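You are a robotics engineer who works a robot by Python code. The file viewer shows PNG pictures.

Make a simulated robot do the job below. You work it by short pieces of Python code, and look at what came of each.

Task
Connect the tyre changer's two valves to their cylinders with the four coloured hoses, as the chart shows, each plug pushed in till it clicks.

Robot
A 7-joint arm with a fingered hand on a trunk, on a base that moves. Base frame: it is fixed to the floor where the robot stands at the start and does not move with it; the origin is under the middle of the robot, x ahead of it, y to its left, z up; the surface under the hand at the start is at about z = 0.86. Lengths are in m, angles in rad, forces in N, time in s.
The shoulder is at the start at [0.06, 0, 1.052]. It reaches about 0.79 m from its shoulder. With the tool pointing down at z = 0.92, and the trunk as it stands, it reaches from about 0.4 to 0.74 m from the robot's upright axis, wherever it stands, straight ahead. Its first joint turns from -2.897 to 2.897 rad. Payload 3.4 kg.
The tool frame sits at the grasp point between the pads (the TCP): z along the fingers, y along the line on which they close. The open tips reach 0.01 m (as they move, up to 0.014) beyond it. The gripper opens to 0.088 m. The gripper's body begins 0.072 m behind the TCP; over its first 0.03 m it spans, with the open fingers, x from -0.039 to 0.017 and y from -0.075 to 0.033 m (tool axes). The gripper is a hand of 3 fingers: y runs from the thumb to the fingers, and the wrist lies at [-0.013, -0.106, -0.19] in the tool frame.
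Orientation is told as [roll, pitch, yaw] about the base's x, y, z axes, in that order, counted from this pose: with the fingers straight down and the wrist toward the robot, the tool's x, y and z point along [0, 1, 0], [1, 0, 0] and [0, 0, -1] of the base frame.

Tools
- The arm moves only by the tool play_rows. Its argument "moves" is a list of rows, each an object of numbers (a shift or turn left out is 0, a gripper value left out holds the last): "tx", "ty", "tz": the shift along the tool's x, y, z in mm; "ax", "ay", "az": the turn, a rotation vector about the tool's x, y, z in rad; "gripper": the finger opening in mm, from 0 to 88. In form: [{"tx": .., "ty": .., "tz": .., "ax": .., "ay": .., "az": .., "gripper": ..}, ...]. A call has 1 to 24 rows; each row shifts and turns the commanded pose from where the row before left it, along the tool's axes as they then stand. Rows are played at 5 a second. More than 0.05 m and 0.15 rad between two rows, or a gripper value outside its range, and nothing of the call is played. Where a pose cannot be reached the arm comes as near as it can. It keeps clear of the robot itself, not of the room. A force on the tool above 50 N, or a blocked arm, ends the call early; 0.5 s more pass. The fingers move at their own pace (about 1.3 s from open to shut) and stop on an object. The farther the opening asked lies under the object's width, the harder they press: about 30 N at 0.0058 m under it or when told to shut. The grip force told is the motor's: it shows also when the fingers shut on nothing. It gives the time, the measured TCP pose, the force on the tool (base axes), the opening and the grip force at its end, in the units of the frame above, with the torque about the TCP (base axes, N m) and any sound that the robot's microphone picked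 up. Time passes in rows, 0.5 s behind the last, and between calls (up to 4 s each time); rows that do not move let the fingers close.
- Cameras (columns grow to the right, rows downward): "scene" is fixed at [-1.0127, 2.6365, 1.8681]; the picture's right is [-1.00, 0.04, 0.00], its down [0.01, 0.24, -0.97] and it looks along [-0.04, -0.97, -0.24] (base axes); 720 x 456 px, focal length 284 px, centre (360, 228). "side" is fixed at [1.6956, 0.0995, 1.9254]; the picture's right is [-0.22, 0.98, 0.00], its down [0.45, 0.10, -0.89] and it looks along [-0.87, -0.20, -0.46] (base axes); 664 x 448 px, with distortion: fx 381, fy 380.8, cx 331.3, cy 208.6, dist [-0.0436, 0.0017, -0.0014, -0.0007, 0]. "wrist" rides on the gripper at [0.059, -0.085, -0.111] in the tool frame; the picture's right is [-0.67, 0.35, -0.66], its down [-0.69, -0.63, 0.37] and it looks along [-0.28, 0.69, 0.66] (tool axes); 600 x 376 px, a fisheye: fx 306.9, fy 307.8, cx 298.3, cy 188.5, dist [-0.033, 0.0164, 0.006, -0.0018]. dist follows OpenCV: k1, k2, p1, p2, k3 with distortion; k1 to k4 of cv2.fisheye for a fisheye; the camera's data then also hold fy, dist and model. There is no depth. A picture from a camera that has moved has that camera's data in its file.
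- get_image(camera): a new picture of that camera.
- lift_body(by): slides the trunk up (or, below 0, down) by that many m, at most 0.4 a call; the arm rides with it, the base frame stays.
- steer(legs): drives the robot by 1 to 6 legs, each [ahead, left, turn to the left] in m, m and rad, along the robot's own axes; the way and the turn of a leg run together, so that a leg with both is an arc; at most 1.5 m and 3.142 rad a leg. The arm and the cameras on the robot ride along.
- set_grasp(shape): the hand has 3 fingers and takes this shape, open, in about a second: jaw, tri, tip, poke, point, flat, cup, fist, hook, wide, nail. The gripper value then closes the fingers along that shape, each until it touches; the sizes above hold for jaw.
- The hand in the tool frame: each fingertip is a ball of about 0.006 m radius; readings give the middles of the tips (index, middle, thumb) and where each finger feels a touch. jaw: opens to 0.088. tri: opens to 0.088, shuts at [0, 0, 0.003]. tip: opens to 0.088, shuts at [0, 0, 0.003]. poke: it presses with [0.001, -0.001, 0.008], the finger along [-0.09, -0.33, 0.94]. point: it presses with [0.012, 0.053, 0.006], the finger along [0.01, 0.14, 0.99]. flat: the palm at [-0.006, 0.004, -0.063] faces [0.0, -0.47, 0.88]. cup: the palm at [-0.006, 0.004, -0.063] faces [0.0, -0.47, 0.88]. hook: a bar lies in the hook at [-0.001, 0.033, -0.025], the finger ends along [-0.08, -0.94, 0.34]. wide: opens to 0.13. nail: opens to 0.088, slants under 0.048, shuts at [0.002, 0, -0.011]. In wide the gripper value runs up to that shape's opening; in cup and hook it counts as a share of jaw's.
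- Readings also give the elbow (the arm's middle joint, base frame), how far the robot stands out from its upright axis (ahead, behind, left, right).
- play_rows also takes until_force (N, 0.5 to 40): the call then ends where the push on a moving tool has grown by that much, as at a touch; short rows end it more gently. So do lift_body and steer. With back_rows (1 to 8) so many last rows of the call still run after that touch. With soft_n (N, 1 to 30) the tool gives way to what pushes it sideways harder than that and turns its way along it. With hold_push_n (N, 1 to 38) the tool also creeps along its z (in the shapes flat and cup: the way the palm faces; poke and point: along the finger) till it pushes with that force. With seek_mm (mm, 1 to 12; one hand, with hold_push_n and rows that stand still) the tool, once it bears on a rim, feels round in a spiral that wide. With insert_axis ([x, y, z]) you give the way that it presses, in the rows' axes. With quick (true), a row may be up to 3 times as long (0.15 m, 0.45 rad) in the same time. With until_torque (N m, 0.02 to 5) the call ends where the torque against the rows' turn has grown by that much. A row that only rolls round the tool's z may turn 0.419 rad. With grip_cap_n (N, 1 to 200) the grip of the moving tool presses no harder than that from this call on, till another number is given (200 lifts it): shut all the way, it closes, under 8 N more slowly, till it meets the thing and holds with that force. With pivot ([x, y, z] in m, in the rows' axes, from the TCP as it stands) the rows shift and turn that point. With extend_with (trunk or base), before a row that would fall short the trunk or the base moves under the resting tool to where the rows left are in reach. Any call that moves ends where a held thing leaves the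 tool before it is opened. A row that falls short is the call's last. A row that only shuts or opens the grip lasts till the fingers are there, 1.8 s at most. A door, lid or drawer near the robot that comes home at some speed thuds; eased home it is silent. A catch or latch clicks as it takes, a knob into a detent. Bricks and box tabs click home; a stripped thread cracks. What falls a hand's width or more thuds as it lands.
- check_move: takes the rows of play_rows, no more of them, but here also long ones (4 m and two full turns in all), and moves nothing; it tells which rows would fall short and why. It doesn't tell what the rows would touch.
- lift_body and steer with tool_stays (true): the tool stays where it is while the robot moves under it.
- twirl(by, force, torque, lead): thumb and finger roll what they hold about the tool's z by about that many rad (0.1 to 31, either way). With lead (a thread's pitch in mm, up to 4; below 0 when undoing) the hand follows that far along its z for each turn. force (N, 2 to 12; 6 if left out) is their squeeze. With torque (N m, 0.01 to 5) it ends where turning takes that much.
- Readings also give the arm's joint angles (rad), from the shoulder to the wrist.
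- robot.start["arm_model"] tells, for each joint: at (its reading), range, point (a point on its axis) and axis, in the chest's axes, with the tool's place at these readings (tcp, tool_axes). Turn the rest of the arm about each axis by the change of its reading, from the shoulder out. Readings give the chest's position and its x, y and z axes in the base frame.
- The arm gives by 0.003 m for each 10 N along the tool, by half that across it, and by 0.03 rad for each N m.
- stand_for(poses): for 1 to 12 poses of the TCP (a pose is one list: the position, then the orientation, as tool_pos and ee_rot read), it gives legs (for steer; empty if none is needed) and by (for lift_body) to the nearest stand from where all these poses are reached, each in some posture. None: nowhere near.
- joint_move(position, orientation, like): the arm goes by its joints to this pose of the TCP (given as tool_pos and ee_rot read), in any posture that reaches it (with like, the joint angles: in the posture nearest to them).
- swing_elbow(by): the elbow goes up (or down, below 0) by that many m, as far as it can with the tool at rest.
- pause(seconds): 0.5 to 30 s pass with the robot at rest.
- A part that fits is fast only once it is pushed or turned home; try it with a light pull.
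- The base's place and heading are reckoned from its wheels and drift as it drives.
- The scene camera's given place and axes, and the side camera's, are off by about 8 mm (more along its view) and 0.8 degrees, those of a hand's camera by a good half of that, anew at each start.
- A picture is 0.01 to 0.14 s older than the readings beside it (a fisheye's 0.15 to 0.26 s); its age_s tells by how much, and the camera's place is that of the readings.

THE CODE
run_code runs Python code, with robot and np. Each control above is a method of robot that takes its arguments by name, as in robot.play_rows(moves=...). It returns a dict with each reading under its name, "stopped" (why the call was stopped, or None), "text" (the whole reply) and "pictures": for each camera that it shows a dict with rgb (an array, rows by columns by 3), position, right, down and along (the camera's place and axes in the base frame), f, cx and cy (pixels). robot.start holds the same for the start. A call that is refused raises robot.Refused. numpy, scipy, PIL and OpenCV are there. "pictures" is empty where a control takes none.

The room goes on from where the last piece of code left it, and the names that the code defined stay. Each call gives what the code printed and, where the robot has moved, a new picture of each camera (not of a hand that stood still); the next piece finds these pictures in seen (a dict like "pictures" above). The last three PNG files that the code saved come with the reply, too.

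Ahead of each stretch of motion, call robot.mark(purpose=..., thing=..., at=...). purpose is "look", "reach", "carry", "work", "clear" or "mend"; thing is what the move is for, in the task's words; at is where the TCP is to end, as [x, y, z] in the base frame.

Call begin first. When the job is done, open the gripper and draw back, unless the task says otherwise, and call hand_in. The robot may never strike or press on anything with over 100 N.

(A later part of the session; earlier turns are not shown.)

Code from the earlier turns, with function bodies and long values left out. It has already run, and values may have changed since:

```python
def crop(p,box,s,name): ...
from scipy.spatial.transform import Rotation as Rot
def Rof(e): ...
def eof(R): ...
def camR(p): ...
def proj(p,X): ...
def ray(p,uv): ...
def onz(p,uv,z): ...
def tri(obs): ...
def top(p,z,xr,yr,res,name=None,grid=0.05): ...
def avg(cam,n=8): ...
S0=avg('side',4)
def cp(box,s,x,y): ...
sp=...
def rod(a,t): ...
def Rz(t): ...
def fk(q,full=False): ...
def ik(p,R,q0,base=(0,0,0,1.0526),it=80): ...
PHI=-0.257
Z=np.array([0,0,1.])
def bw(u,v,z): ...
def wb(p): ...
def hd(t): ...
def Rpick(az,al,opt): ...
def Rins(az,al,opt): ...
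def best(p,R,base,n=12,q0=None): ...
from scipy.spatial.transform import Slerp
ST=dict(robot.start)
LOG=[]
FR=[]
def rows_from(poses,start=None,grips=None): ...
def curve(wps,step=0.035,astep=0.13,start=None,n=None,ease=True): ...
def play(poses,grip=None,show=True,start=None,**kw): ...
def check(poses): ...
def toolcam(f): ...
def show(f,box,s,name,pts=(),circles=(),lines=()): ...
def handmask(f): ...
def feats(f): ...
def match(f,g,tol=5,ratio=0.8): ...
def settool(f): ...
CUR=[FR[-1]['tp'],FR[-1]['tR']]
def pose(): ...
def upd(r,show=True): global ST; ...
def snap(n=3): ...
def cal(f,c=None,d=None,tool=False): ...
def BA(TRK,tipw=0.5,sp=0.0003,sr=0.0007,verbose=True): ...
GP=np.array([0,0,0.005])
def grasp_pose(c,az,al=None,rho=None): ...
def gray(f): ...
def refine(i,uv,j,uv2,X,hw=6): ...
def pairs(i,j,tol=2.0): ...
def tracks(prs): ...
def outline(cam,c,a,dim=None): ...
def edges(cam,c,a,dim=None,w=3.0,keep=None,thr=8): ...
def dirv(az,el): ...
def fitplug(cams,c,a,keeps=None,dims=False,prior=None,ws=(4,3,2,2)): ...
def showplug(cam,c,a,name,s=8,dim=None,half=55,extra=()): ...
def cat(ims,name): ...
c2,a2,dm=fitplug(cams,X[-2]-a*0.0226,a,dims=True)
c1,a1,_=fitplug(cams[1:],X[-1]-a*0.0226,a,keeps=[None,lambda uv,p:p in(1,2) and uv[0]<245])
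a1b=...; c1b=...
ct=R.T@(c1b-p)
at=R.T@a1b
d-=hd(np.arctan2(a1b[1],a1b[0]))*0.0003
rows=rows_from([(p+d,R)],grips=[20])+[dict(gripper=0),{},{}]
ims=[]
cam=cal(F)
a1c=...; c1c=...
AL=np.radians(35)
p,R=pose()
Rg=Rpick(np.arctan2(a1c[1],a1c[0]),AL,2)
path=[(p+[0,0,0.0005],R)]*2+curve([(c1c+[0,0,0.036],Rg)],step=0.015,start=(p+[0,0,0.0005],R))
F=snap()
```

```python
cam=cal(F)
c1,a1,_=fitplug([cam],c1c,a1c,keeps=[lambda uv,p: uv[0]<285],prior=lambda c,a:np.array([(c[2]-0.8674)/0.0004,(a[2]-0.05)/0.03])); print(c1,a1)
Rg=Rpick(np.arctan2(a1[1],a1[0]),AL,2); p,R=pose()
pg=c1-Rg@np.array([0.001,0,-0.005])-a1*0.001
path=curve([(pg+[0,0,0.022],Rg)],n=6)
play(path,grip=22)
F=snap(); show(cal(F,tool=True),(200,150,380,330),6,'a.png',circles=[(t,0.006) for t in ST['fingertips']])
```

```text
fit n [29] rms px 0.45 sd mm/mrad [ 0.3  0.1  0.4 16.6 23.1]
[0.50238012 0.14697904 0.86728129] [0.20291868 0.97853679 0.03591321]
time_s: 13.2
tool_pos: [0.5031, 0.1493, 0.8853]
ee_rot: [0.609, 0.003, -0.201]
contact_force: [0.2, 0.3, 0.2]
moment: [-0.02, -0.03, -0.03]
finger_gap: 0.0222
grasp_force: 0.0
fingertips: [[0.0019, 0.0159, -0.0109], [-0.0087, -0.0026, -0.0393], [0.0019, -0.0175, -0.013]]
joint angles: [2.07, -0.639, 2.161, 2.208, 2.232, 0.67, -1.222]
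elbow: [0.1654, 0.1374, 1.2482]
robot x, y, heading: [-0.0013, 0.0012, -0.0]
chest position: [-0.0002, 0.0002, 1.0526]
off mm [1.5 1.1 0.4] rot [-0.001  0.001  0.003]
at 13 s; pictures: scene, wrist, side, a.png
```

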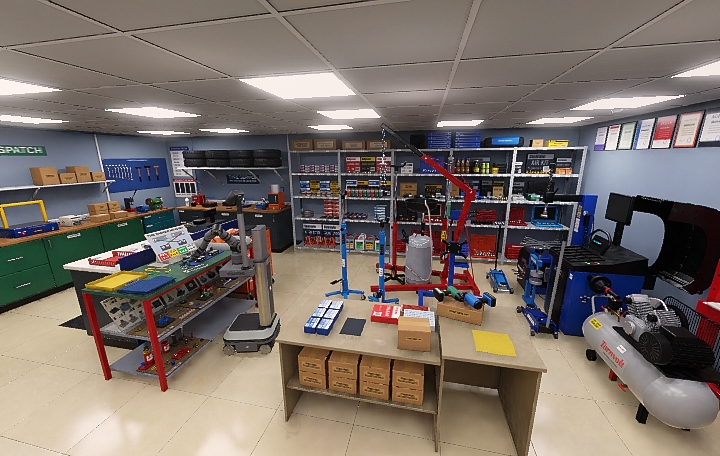

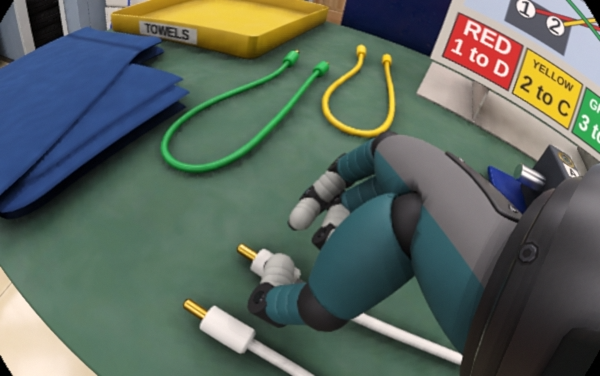

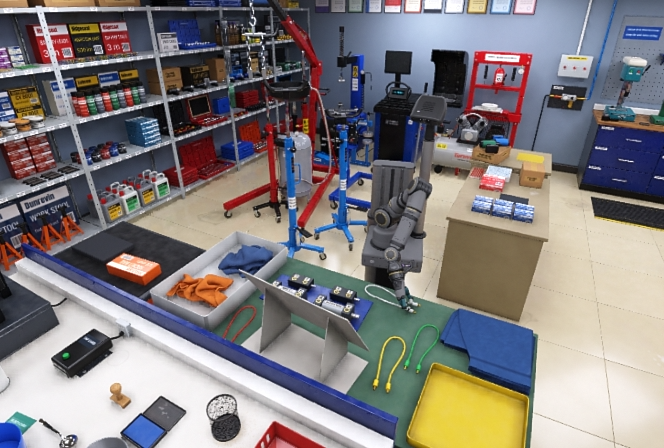

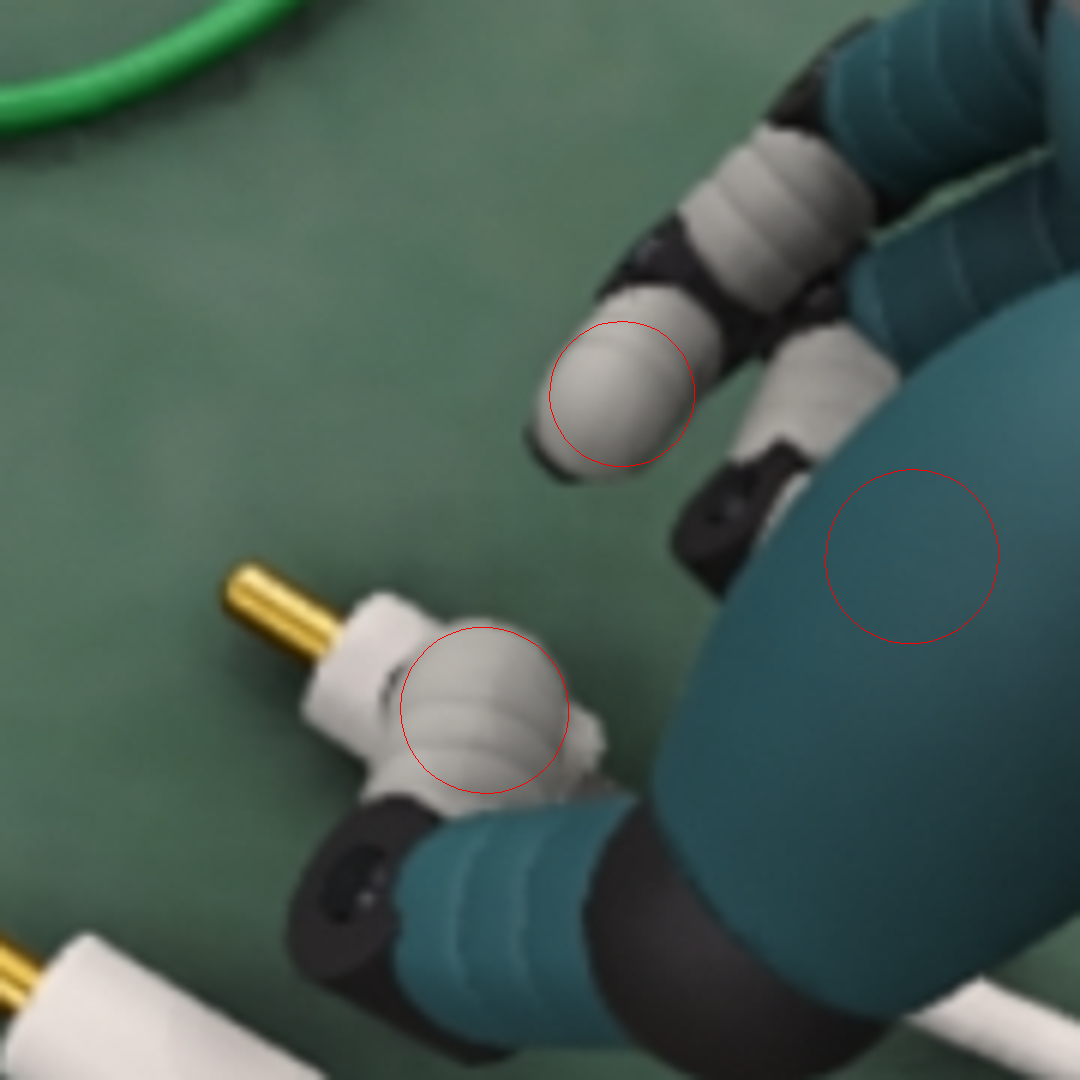

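```python
g=cal(F,tool=True)
def onx(g,uv,x):
    d=ray(g,uv); return g['position']+d*(x-g['position'][0])/d[0]
print('thumb IP',[np.round(onx(g,cp((200,150),6,360,882),x)*1000,1) for x in (0.009,0.011)])
print('middle DIP',[np.round(onx(g,cp((200,150),6,722,508),x)*1000,1) for x in (-0.004,-0.002,0)])
print('index DIP',[np.round(onx(g,cp((200,150),6,650,252),x)*1000,1) for x in (0.008,0.01,0.012)])
cams=[cal(FR[-2]),cal(FR[-1])]
c1,a1,_=fitplug(cams,c1c,a1c,keeps=[lambda uv,p: uv[0]<272,lambda uv,p: uv[0]<266 and uv[1]<272]); print(c1,a1)
c2,a2,_=fitplug(cams,c2,a2,keeps=[lambda uv,p: p in (1,2) or uv[1]>345,None]); print(c2,a2)
cat([showplug(k,c1,a1,None,7) for k in cams],'a.png'); cat([showplug(k,c2,a2,None,7) for k in cams],'b.png')
```

```text
thumb IP [array([  9. , -38.1, -21.2]), array([ 11. , -39.9, -25. ])]
middle DIP [array([ -4. ,   4.1, -22.2]), array([ -2. ,   1.4, -25.2]), array([  0. ,  -1.4, -28.1])]
index DIP [array([  8. ,  24.9, -15.9]), array([ 10. ,  20.7, -19.8]), array([ 12. ,  16.4, -23.8])]
fit n [34, 25] rms px 0.47 sd mm/mrad [ 0.5  0.1  0.9 14.5 24. ]
[0.4980887  0.14828836 0.86990847] [0.10371982 0.86412278 0.49247743]
fit n [31, 49] rms px 0.49 sd mm/mrad [ 0.2  0.1  0.5  4.6 13. ]
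[0.46098972 0.16444757 0.86894373] [0.2791252  0.95430922 0.10669134]
at 13 s; pictures: a.png, b.png
```

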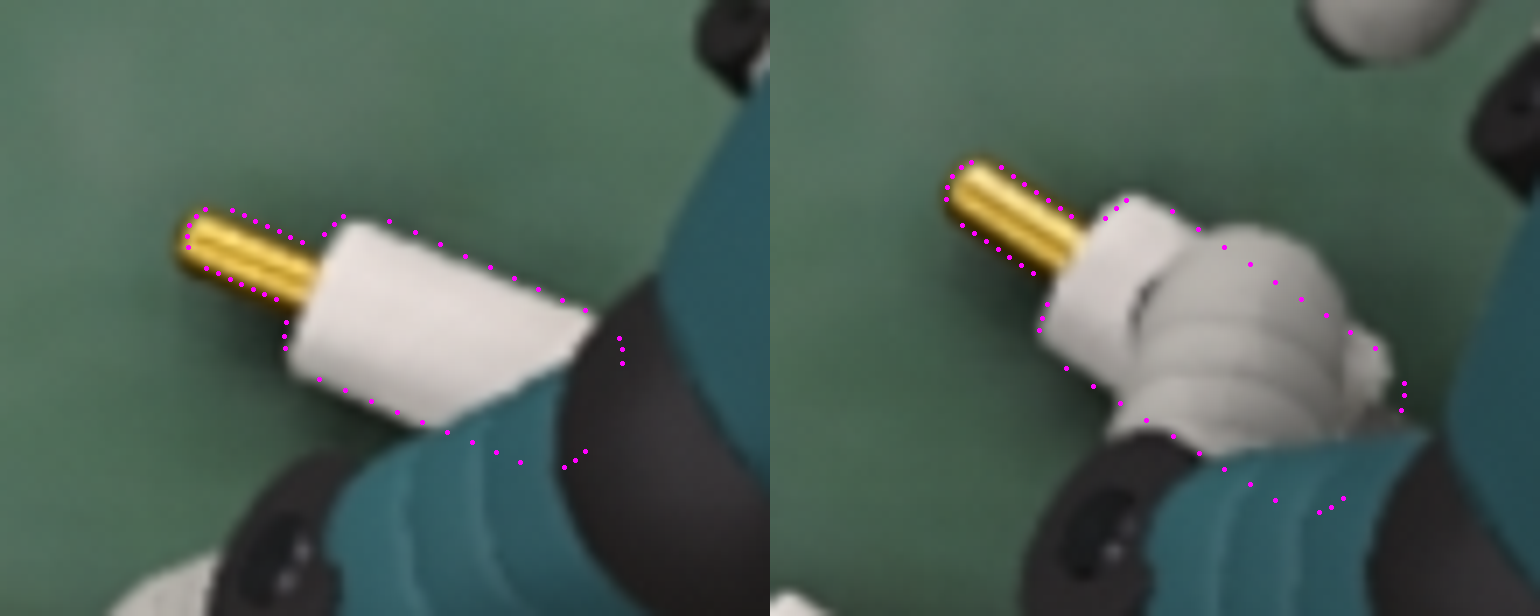

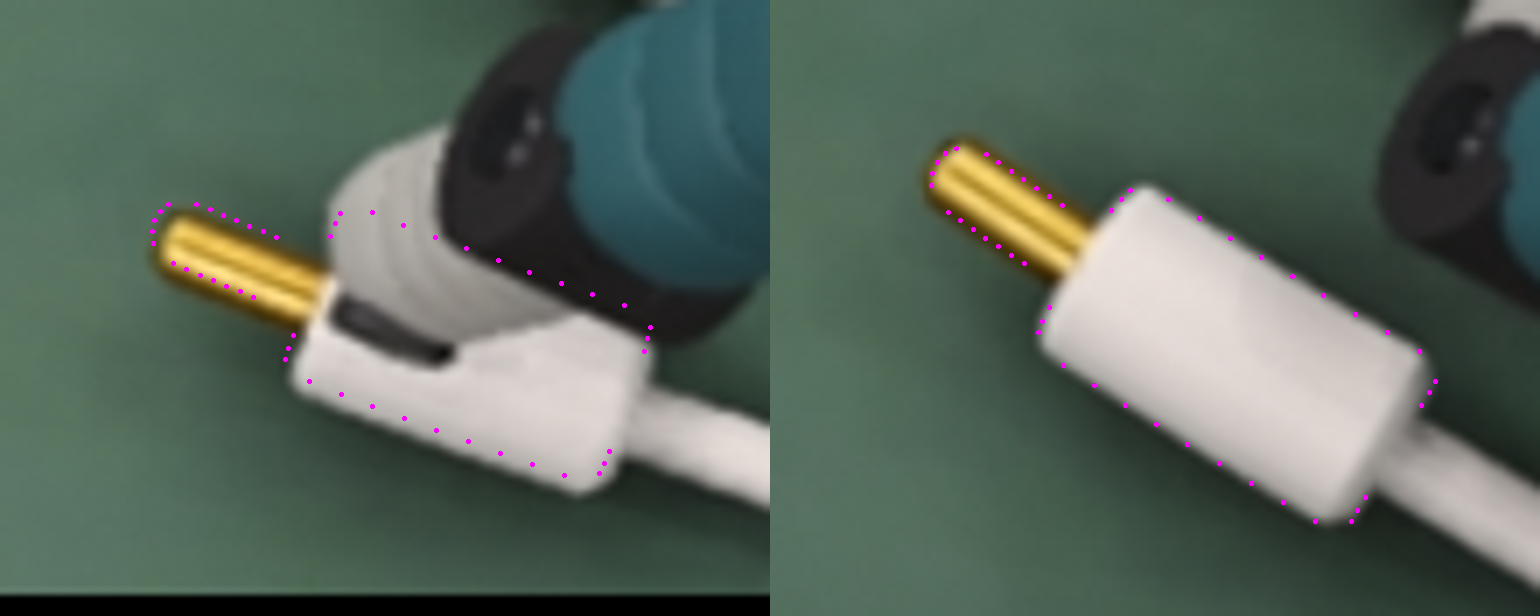

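```python
def snap(n=3):
    ps=[dict(robot.get_image(camera='wrist')['pictures']['wrist']) for i in range(n+2)]
    ok=[q for q in ps[2:] if np.abs(q['position']-ps[-1]['position']).max()<1.5e-4]
    p=dict(ps[-1]); p['rgb']=np.clip(np.mean([q['rgb'].astype(float) for q in ok],0)+.5,0,255).astype(np.uint8)
    if np.abs(ps[0]['position']-p['position']).max()>2e-4: print('settled by',np.round((p['position']-ps[0]['position'])*1000,1))
    settool(p); CUR[:]=[p['tp'],p['tR']]; p['st']=dict(ST); FR.append(p); return p
def rest(z0=0.860,el0=0.05,sel=0.2):
    return lambda c,a:np.array([(c[2]-(z0+0.007*np.sqrt(1-a[2]**2)+0.012*np.sqrt(a[2]**2+1e-4)))/0.0003,(a[2]-el0)/sel])
F=snap(); print(F['tp'],FR[-2]['tp'])
keepA=lambda uv,p: (uv[0]<266 and uv[1]<272 and not (p==0 and uv[0]>261 and uv[1]>260)) or (uv[0]>294 and uv[1]<279)
for el in (0.05,0.3):
    c1,a1,_=fitplug([cal(F)],np.array([0.499,0.148,0.869]),dirv(1.3,el),keeps=[keepA],prior=rest()); print(c1,a1,np.arctan2(a1[1],a1[0]))
c2,a2,_=fitplug([cal(F)],c2,a2,prior=rest()); print(c2,a2)
cat([showplug(cal(F),c1,a1,None,7),showplug(cal(F),c2,a2,None,7)],'a.png')
```

```text
[0.50408871 0.14911436 0.88502344] [0.50408871 0.14911436 0.88502344]
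fit n [31] rms px 0.21 sd mm/mrad [ 0.2  0.1  0.3  8.7 13.7]
[0.50044052 0.14876416 0.86738788] [0.35949139 0.93217398 0.04263337] 1.202722921450948
fit n [31] rms px 0.21 sd mm/mrad [ 0.2  0.1  0.3  9.2 14.7]
[0.50043992 0.14876407 0.86738836] [0.35949756 0.93217097 0.04264718] 1.2027160727705697
fit n [49] rms px 0.19 sd mm/mrad [ 0.1  0.1  0.3  4.2 11.4]
[0.46127569 0.16465172 0.8683152 ] [0.27806367 0.95239118 0.1250265 ]
at 13 s; pictures: a.png
```

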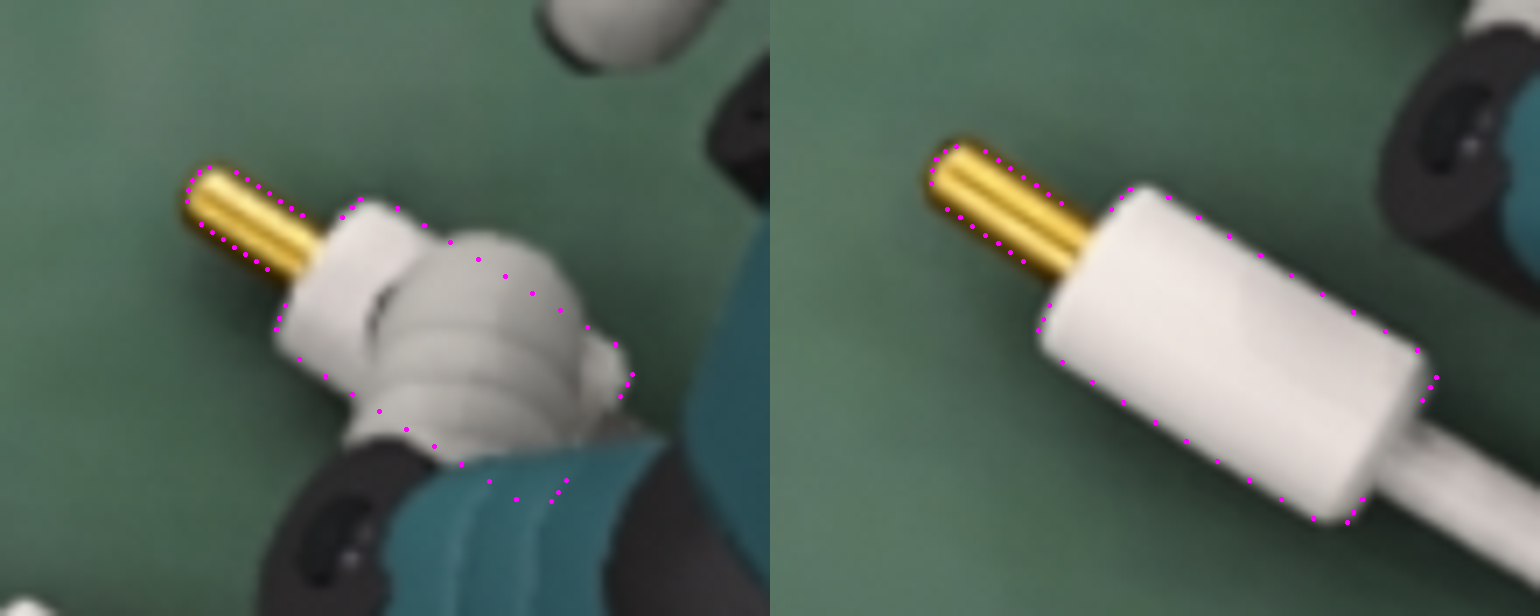

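```python
robot.mark(purpose='mend',thing='white hose, first plug: grip anew with the fingertip pinch',at=c1.tolist())
AL=np.radians(38)
Rg=Rpick(np.arctan2(a1[1],a1[0]),AL,2); pg=c1-Rg@np.array([0.0,0,0.003])-a1*0.001
play(curve([(pg+[0,0,0.028],Rg)],n=2),show=False)
upd(robot.set_grasp(shape='tip'),False)
play(curve([(pg+[0,0,0.017],Rg)],n=6),grip=23)
F=snap(); show(cal(F,tool=True),(200,150,380,330),6,'a.png',circles=[(t,0.006) for t in ST['fingertips']])
```

```text
off mm [-0.7 -2.1 -1.1] rot [ 0.005 -0.003  0.001]
time_s: 17.0
tool_pos: [0.4999, 0.1468, 0.887]
ee_rot: [0.66, 0.004, -0.367]
contact_force: [-1.0, 0.8, 0.2]
moment: [-0.02, -0.01, -0.02]
finger_gap: 0.0205
grasp_force: 0.1
fingertips: [[-0.0004, 0.0171, 0.0034], [-0.0066, -0.0029, -0.0395], [0.0002, -0.0173, 0.0026]]
joint angles: [1.972, -0.621, 2.136, 2.276, 2.454, 0.583, -1.244]
elbow: [0.1484, 0.1413, 1.2531]
robot x, y, heading: [-0.0013, 0.0012, -0.0]
chest position: [-0.0002, 0.0002, 1.0526]
off mm [0.8 2.  0.9] rot [-0.002  0.003  0.001]
at 17 s; pictures: scene, wrist, side, a.png
```

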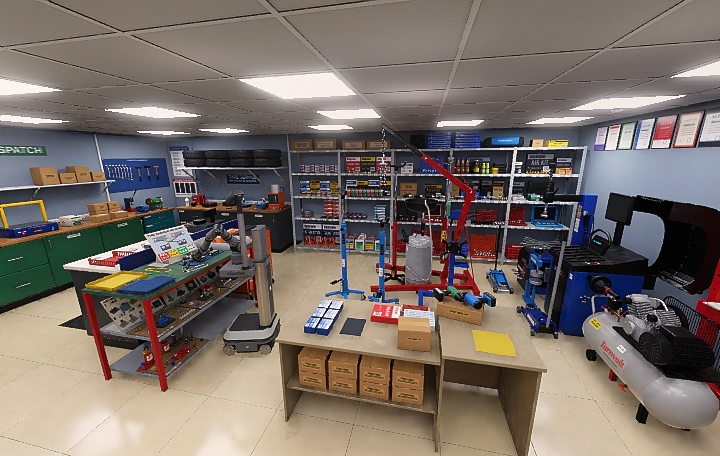

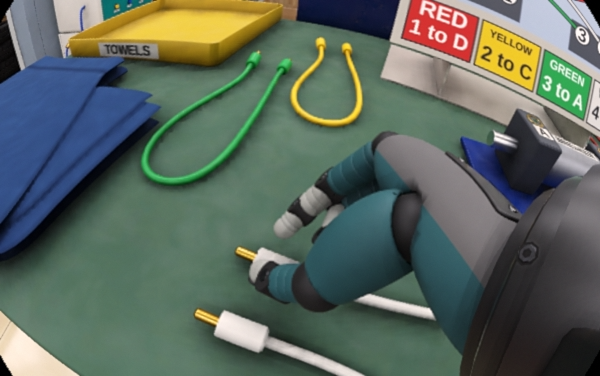

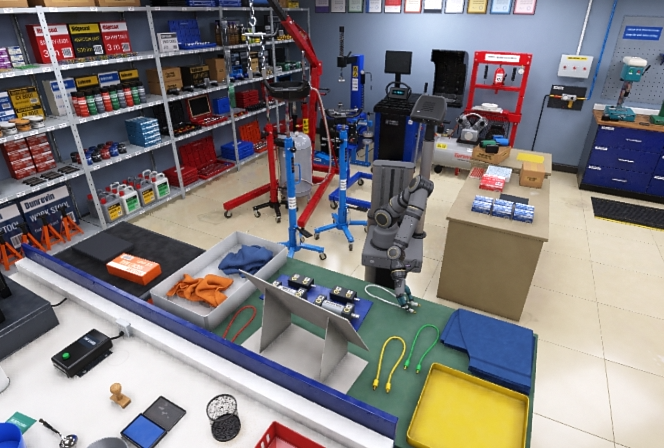

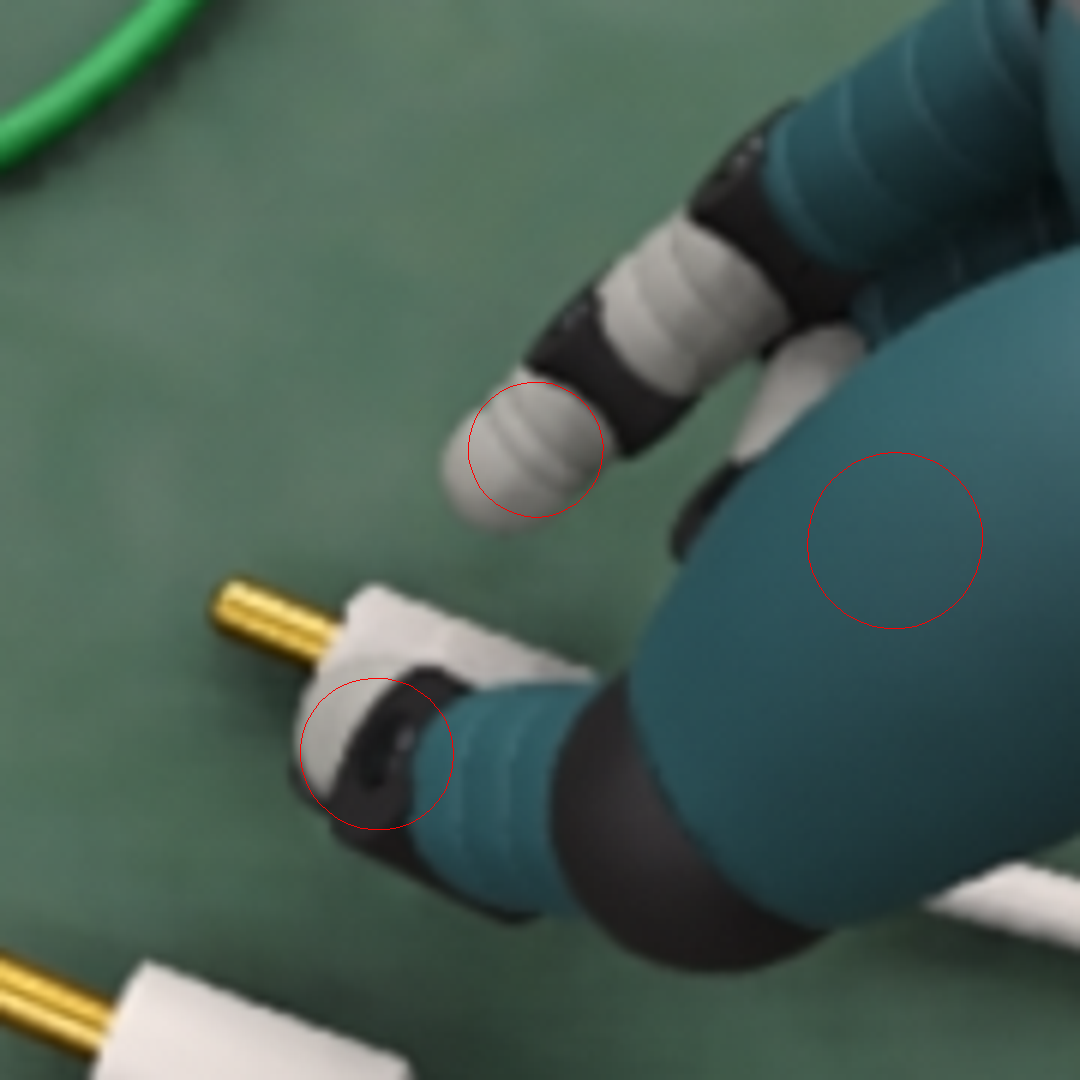

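```python
CMD=list(pose())
def go(poses,grip=None,show=True,blend=0.4,hold=0,**kw):
    """rows counted from the commanded pose"""
    poses=list(poses)+[poses[-1]]*hold
    g=None
    if grip is not None: g=(list(grip)+[None]*hold) if isinstance(grip,(list,np.ndarray)) else [grip]*len(poses)
    rows=rows_from(poses,tuple(CMD),g)
    for i in range(0,len(rows),24):
        r=upd(robot.play_rows(moves=rows[i:i+24],**kw),False)
        if r['stopped']: break
    p,R=pose()
    if show: print('\n'.join(l for l in r['text'].split('\n') if not l.startswith(('chest','stands out','shape','trunk travel','joints allow','robot x','tool_pos','ee_rot'))))
    print('at',np.round(p,4),'off mm',np.round((p-poses[-1][0])*1000,1),'rot',np.round(Rot.from_matrix(R@poses[-1][1].T).as_rotvec(),3))
    if r['stopped'] or 'hold_push_n' in kw or 'soft_n' in kw or np.linalg.norm(p-poses[-1][0])>0.008: CMD[:]=[p,R]
    else:
        b=blend if np.linalg.norm(ST['contact_force'])<2 else 0
        CMD[:]=[poses[-1][0]+b*(p-poses[-1][0]),Rot.from_rotvec(b*Rot.from_matrix(R@poses[-1][1].T).as_rotvec()).as_matrix()@poses[-1][1]]
    return r
def cv(wps,**kw): return curve(wps,start=tuple(CMD),**kw)
CMD[0]=CMD[0]-np.array([0.0002,0.0006,0.0003])
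go(cv([(pg+[0,0,0.008],Rg),(pg+[0,0,-0.002],Rg)],step=0.005,ease=False),until_force=2.5)
F=snap(); showplug(cal(F),c1,a1,'a.png',half=70); p,R=pose(); print(R.T@(c1-p)*1000)
```

```text
time_s: 18.6
contact_force: [0.7, -0.4, 1.6]
moment: [0.03, -0.01, -0.06]
finger_gap: 0.0215
grasp_force: 0.1
fingertips: [[-0.0004, 0.0171, 0.0034], [-0.0066, -0.0029, -0.0395], [0.0007, -0.0182, 0.0023]]
touch: [[-0.0039, 0.0187, 0.0095], -, [-0.0036, -0.0206, 0.0099]]
joint angles: [1.984, -0.702, 2.155, 2.276, 2.515, 0.644, -1.251]
elbow: [0.1618, 0.1564, 1.24]
stopped in row 4: the force on the tool changed by as much as was asked; the commanded pose now lies on the row's line, as far along as the tool got
at [0.4987 0.1453 0.8708] off mm [-0.7 -0.8  3.1] rot [-0.003  0.003  0.001]
[0.96214134 0.35909985 5.05162474]
at 19 s; pictures: scene, wrist, side, a.png
```

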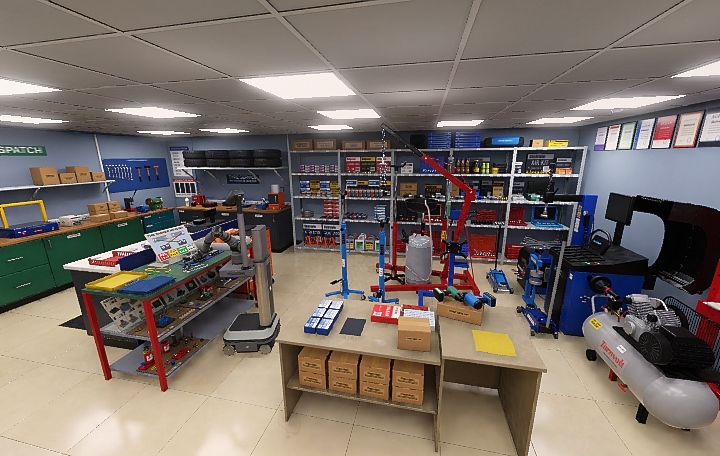

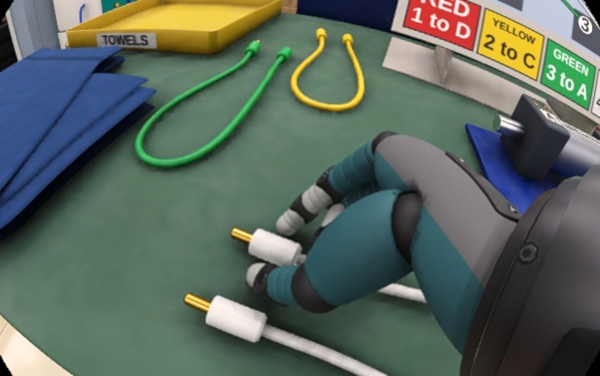

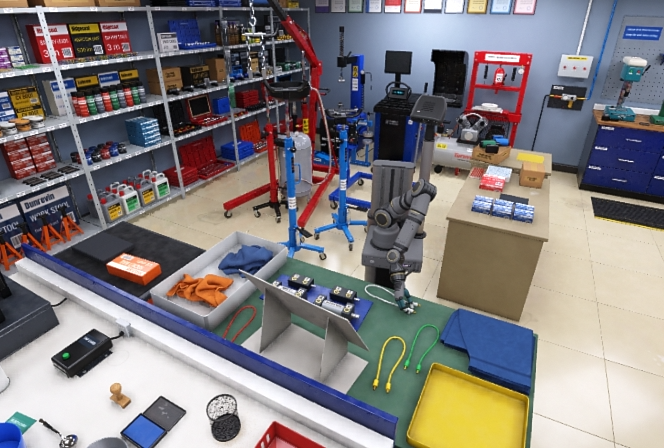

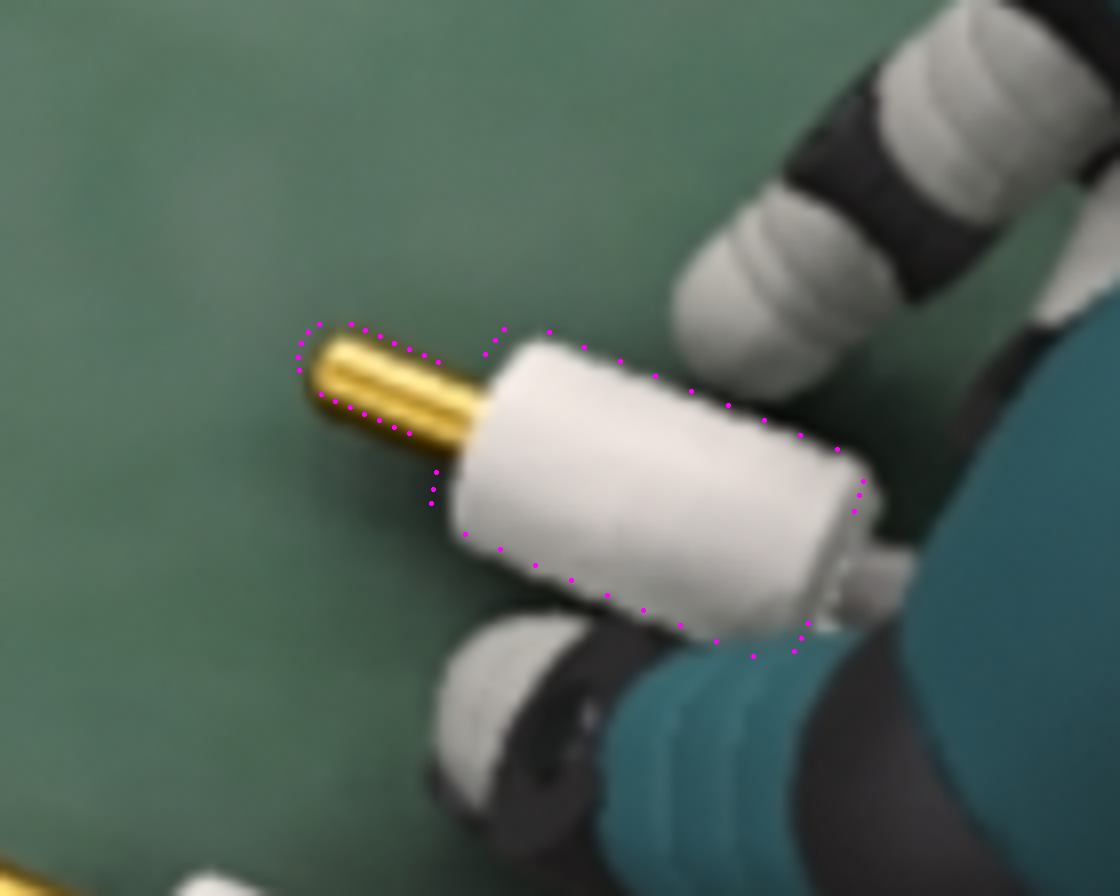

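```python
go([tuple(CMD)]*2,grip=0,grip_cap_n=12)
F=snap(); g=cal(F,tool=True); tc=[t for t in ST.get('touch',[]) if t is not None and len(t)==3]
show(g,(215,185,335,305),8,'a.png',circles=[(t,0.006) for t in ST['fingertips']],pts=tc)
```

```text
time_s: 19.7
contact_force: [-0.5, 0.2, 0.3]
mean force: [0.04, -0.17, 1.78]
moment: [-0.01, 0.02, -0.02]
finger_gap: 0.0093
grasp_force: 5.3
fingertips: [[0.0016, 0.0089, 0.0029], [-0.007, -0.0028, -0.0421], [0.0009, -0.0123, 0.0018]]
touch: [[0.0005, 0.0053, 0.0038], -, [-0.0002, -0.0097, 0.0043]]
joint angles: [1.984, -0.702, 2.157, 2.276, 2.513, 0.642, -1.251]
elbow: [0.1577, 0.1534, 1.239]
at [0.4985 0.1451 0.8706] off mm [-0.3 -0.2 -0.2] rot [-0.     0.001 -0.   ]
at 20 s; pictures: scene, wrist, side, a.png
```

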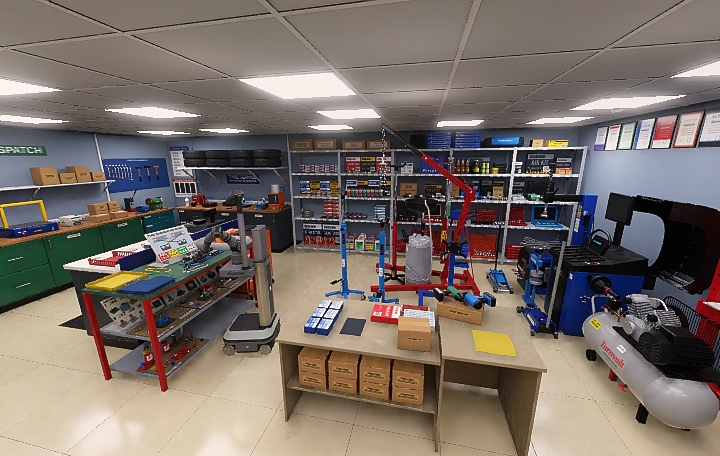

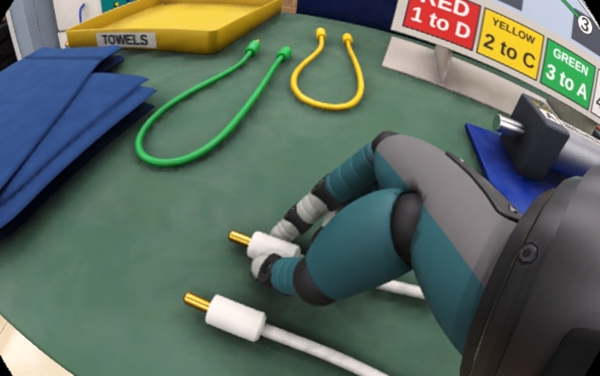

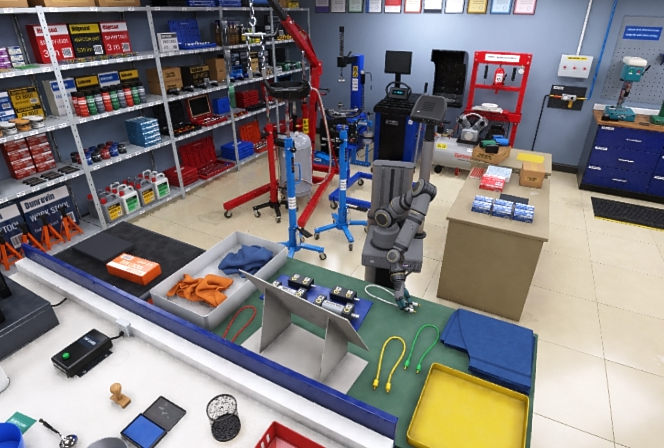

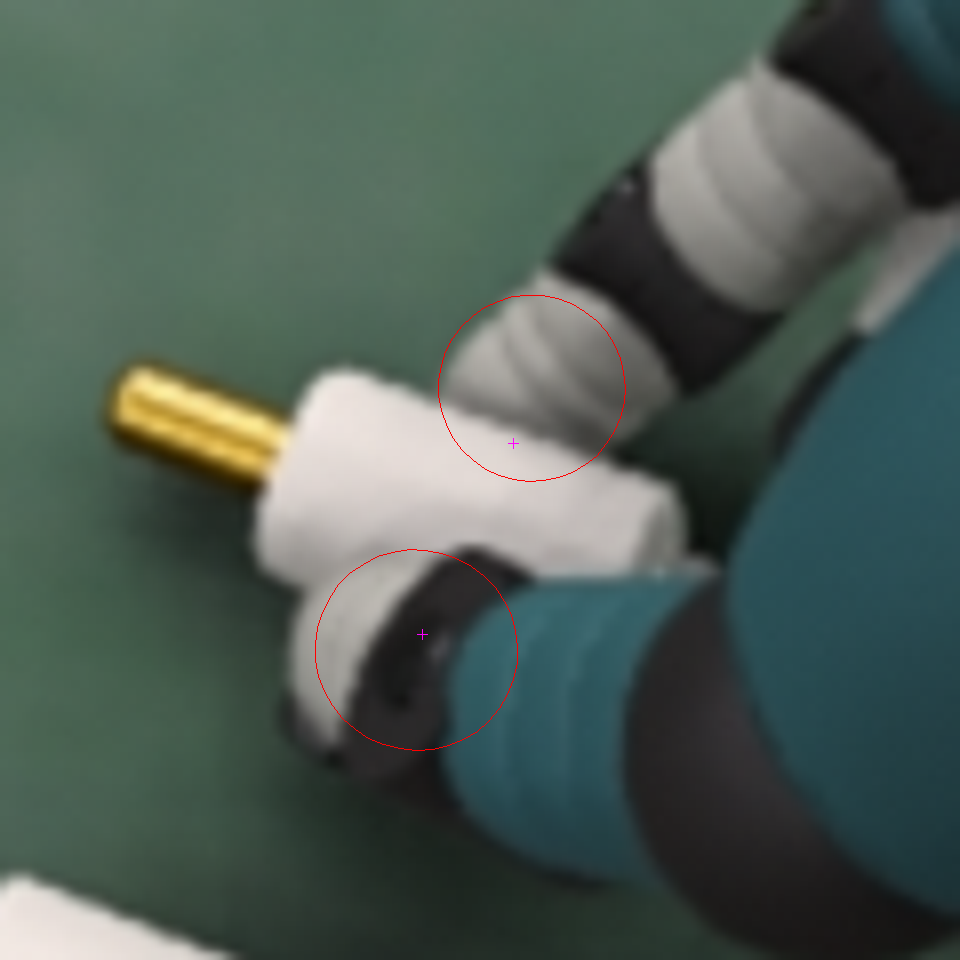

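```python
def inhand(F,c=None,a=None,keep=None,name='a.png',ymid=None):
    g=cal(F,tool=True); tc=[np.array(t) for t in F['st'].get('touch',[]) if t is not None and len(t)==3]
    ft=np.array(F['st']['fingertips']); ym=(ft[0,1]+ft[2,1])/2 if ymid is None else ymid
    if c is None: c=np.array([0,ym,0.0045]); a=np.array([np.cos(AL),0,np.sin(AL)])
    th=proj(g,ft[2]); 
    kp=keep or (lambda uv,p: np.linalg.norm(uv-th)>17 and uv[0]<th[0]+(6 if p!=0 else 2) and p!=4 or (p==4 and uv[1]<th[1]-14))
    c,a,_=fitplug([g],c,a,keeps=[kp],prior=lambda c,a:np.array([(c[1]-ym)/0.0007,a[1]/0.04]))
    print('in hand c',np.round(c*1000,1),'alpha',round(np.degrees(np.arctan2(a[2],a[0])),1),'beta',round(np.degrees(np.arcsin(a[1])),1),'tip',np.round((c+a*0.0248)*1000,1))
    if name: showplug(g,c,a,name,s=7,half=60,extra=tc)
    return c,a
ch,ah=inhand(F,name=None)
robot.mark(purpose='carry',thing='white hose plug to port B',at=[0.59,-0.205,0.94])
p,R=CMD
go(cv([(p+[0,0,0.045],R)],step=0.012),grip=0,grip_cap_n=15)
F=snap(); ch,ah=inhand(F,ch,ah)
```

```text
fit n [30] rms px 0.3 sd mm/mrad [ 0.3  0.4  0.6 11.1 15.1]
in hand c [-0.2 -1.7  4.4] alpha 35.0 beta -0.8 tip [20.1 -2.  18.7]
time_s: 21.4
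contact_force: [-0.6, 0.2, -0.5]
moment: [0.02, 0.0, 0.01]
finger_gap: 0.0096
grasp_force: 6.7
fingertips: [[0.0006, 0.009, 0.0036], [-0.0073, -0.0011, -0.0486], [0.0009, -0.0123, 0.0018]]
touch: [[-0.0006, 0.0066, 0.0036], -, [0.0009, -0.0085, 0.0031]]
joint angles: [1.922, -0.496, 2.07, 2.285, 2.334, 0.496, -1.204]
elbow: [0.1377, 0.12, 1.2705]
at [0.5008 0.1456 0.9157] off mm [ 2.2  0.4 -0. ] rot [-0.    -0.     0.001]
fit n [30] rms px 0.29 sd mm/mrad [ 0.3  0.6  0.9 12.3 18.3]
in hand c [-0.8 -0.6  5.9] alpha 31.4 beta -1.1 tip [20.4 -1.1 18.9]
at 21 s; pictures: scene, wrist, side, a.png
```

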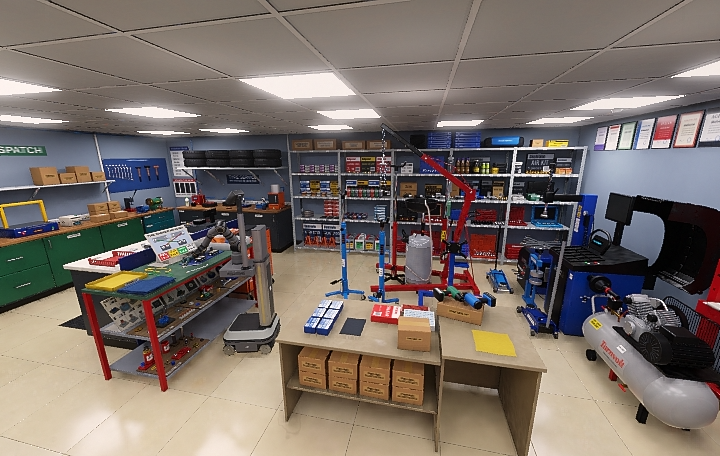

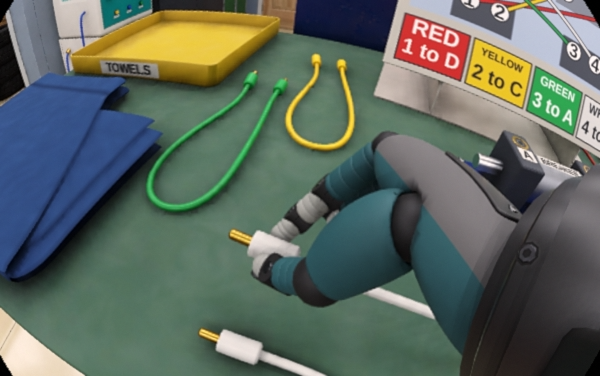

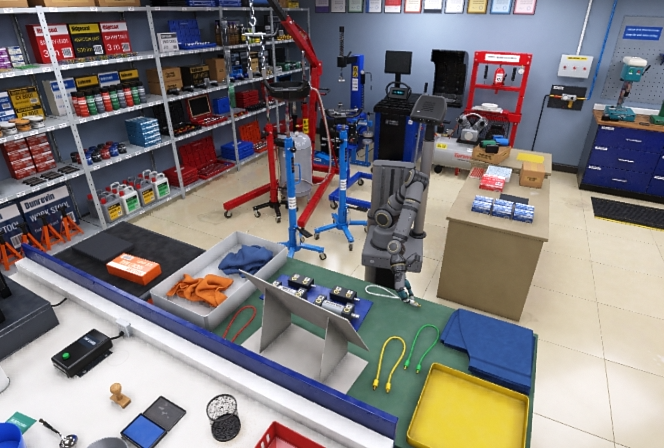

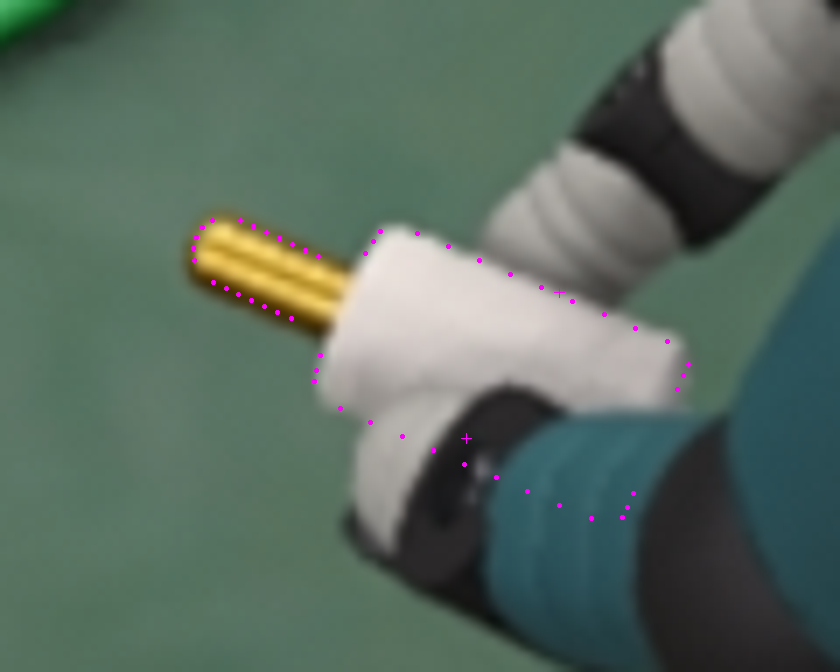

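```python
PORT={'A':np.array([0.618,-0.090,0.926])}
for k in 'BCD1234': PORT[k]=onz(S0,sp[k],0.924 if k in 'BCD' else 0.92)+(PORT['A']-onz(S0,sp['A'],0.924))
print({k:np.round(wb(v),3).tolist() for k,v in PORT.items()})
def Rdown(az,a):
    """tool orientation with the held plug's axis a pointing down and the fingers heading az"""
    h=np.array([0,0,1.])-a[2]*a; h/=np.linalg.norm(h)
    A=np.array([a,h,np.cross(a,h)]).T; B=np.array([-Z,hd(az),np.cross(-Z,hd(az))]).T; return B@A.T
def over(port,h,az,c,a):
    R=Rdown(az,a); return port+Z*h-R@(c+a*0.0248),R
def vis(p,R,pts):
    f=dict(FR[-1]); f['tp'],f['tR']=p,R; g=cal(f); m=handmask(f); out={}
    for k,X in pts.items():
        u,v=proj(g,X); out[k]=(int(u),int(v),bool(0<=u<600 and 0<=v<376 and m[int(v),int(u)]))
    return out
azB=PHI-np.radians(65)
w1=over(PORT['B']+bw(-0.04,0.10,0),0.075,azB,ch,ah); w2=over(PORT['B'],0.015,azB,ch,ah)
print(w1[0],vis(*w1,PORT)); print(w2[0],vis(*w2,PORT))
p,R=CMD
path=cv([(p+[0.005,-0.04,0.06],Slerp([0,1],Rot.from_matrix([R,w1[1]]))(0.25).as_matrix()),w1],step=0.025,astep=0.11); print(len(path))
r=robot.check_move(moves=rows_from(path+[w2],tuple(CMD))); print(r['text'])
```

```text
{'A': [0.621, 0.07, 0.926], 'B': [0.625, -0.05, 0.926], 'C': [0.63, -0.139, 0.926], 'D': [0.626, -0.255, 0.926], '1': [0.538, 0.037, 0.922], '2': [0.54, -0.015, 0.922], '3': [0.544, -0.161, 0.922], '4': [0.546, -0.213, 0.922]}
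[ 0.57833413 -0.09535849  1.02820973] {'A': (161, 134, True), 'B': (147, 267, True), 'C': (148, 324, True), 'D': (148, 375, True), '1': (59, 222, True), '2': (71, 290, True), '3': (101, 386, False), '4': (108, 405, False)}
[ 0.59160238 -0.20224138  0.96820973] {'A': (274, -19, False), 'B': (204, 219, True), 'C': (188, 318, True), 'D': (177, 389, False), '1': (84, 17, True), '2': (72, 231, True), '3': (119, 417, False), '4': (128, 438, False)}
17
every row is in reach
fingertips at the last pose, as now bent (base frame): [[0.599, -0.202, 0.964], [0.581, -0.165, 0.998], [0.578, -0.205, 0.964]]
at 21 s; pictures: scene, wrist, side
```

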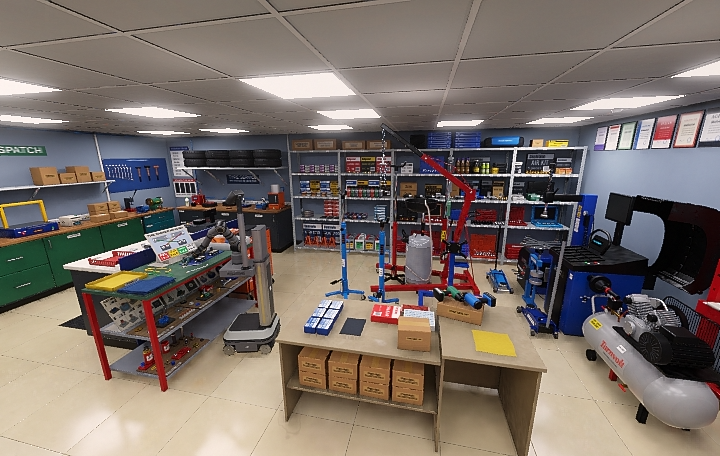

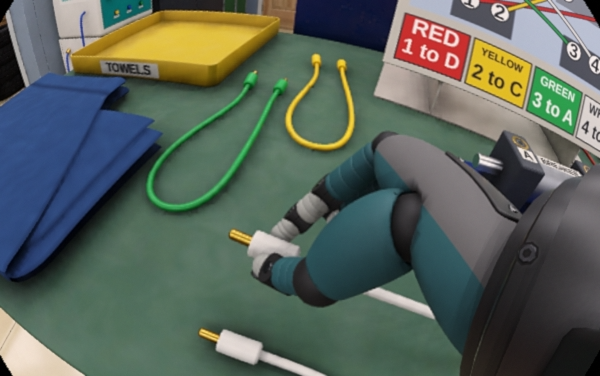

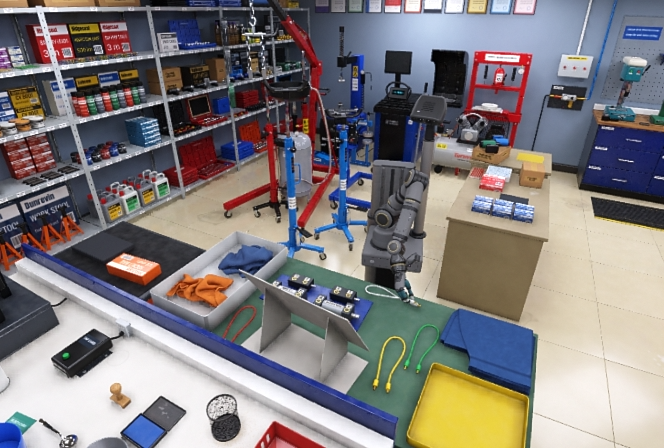

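```python
w1=over(bw(0.57,0.10,0.926),0.065,PHI-np.radians(92),ch,ah); print(w1[0],vis(*w1,PORT))
p,R=CMD
path=cv([(p+[0.015,-0.03,0.055],Slerp([0,1],Rot.from_matrix([R,w1[1]]))(0.3).as_matrix()),w1],step=0.025,astep=0.11); print(len(path))
r=robot.check_move(moves=rows_from(path+[w2],tuple(CMD))); print(r['text'])
if 'every row is in reach' in r['text']:
    go(path,grip=0,grip_cap_n=25)
    F=snap(); ch,ah=inhand(F,ch,ah); crop(F,(0,0,600,376),2,'b.png'); crop(seen['side'] if False else avg('side',2),(230,220,470,380),5,'c.png')
```

```text
[ 0.57889867 -0.04308861  1.01820973] {'A': (184, 163, True), 'B': (197, 240, True), 'C': (204, 270, True), 'D': (208, 300, True), '1': (125, 269, True), '2': (143, 292, True), '3': (173, 327, True), '4': (179, 334, True)}
17
every row is in reach
fingertips at the last pose, as now bent (base frame): [[0.6, -0.202, 0.965], [0.581, -0.165, 0.998], [0.579, -0.205, 0.965]]
time_s: 25.3
contact_force: [0.0, 0.1, -0.3]
moment: [0.04, -0.01, 0.01]
finger_gap: 0.0091
grasp_force: 10.2
fingertips: [[0.0011, 0.0078, 0.0032], [-0.0073, -0.0011, -0.0486], [0.0006, -0.0107, 0.0021]]
touch: [[0.0007, 0.0057, 0.0042], -, [0.0007, -0.0075, 0.002]]
joint angles: [2.1, -1.271, 1.669, 1.365, 0.202, 0.901, 0.056]
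elbow: [0.2144, 0.1996, 1.1261]
at [ 0.5782 -0.0428  1.0198] off mm [-0.7  0.3  1.6] rot [ 0.    -0.     0.002]
fit n [29] rms px 0.41 sd mm/mrad [ 0.3  0.6  1.  12.3 20.1]
in hand c [-1.  -0.4  7.7] alpha 24.1 beta 7.8 tip [21.5  3.  17.7]
at 27 s; pictures: scene, wrist, side, a.png, b.png, c.png
```

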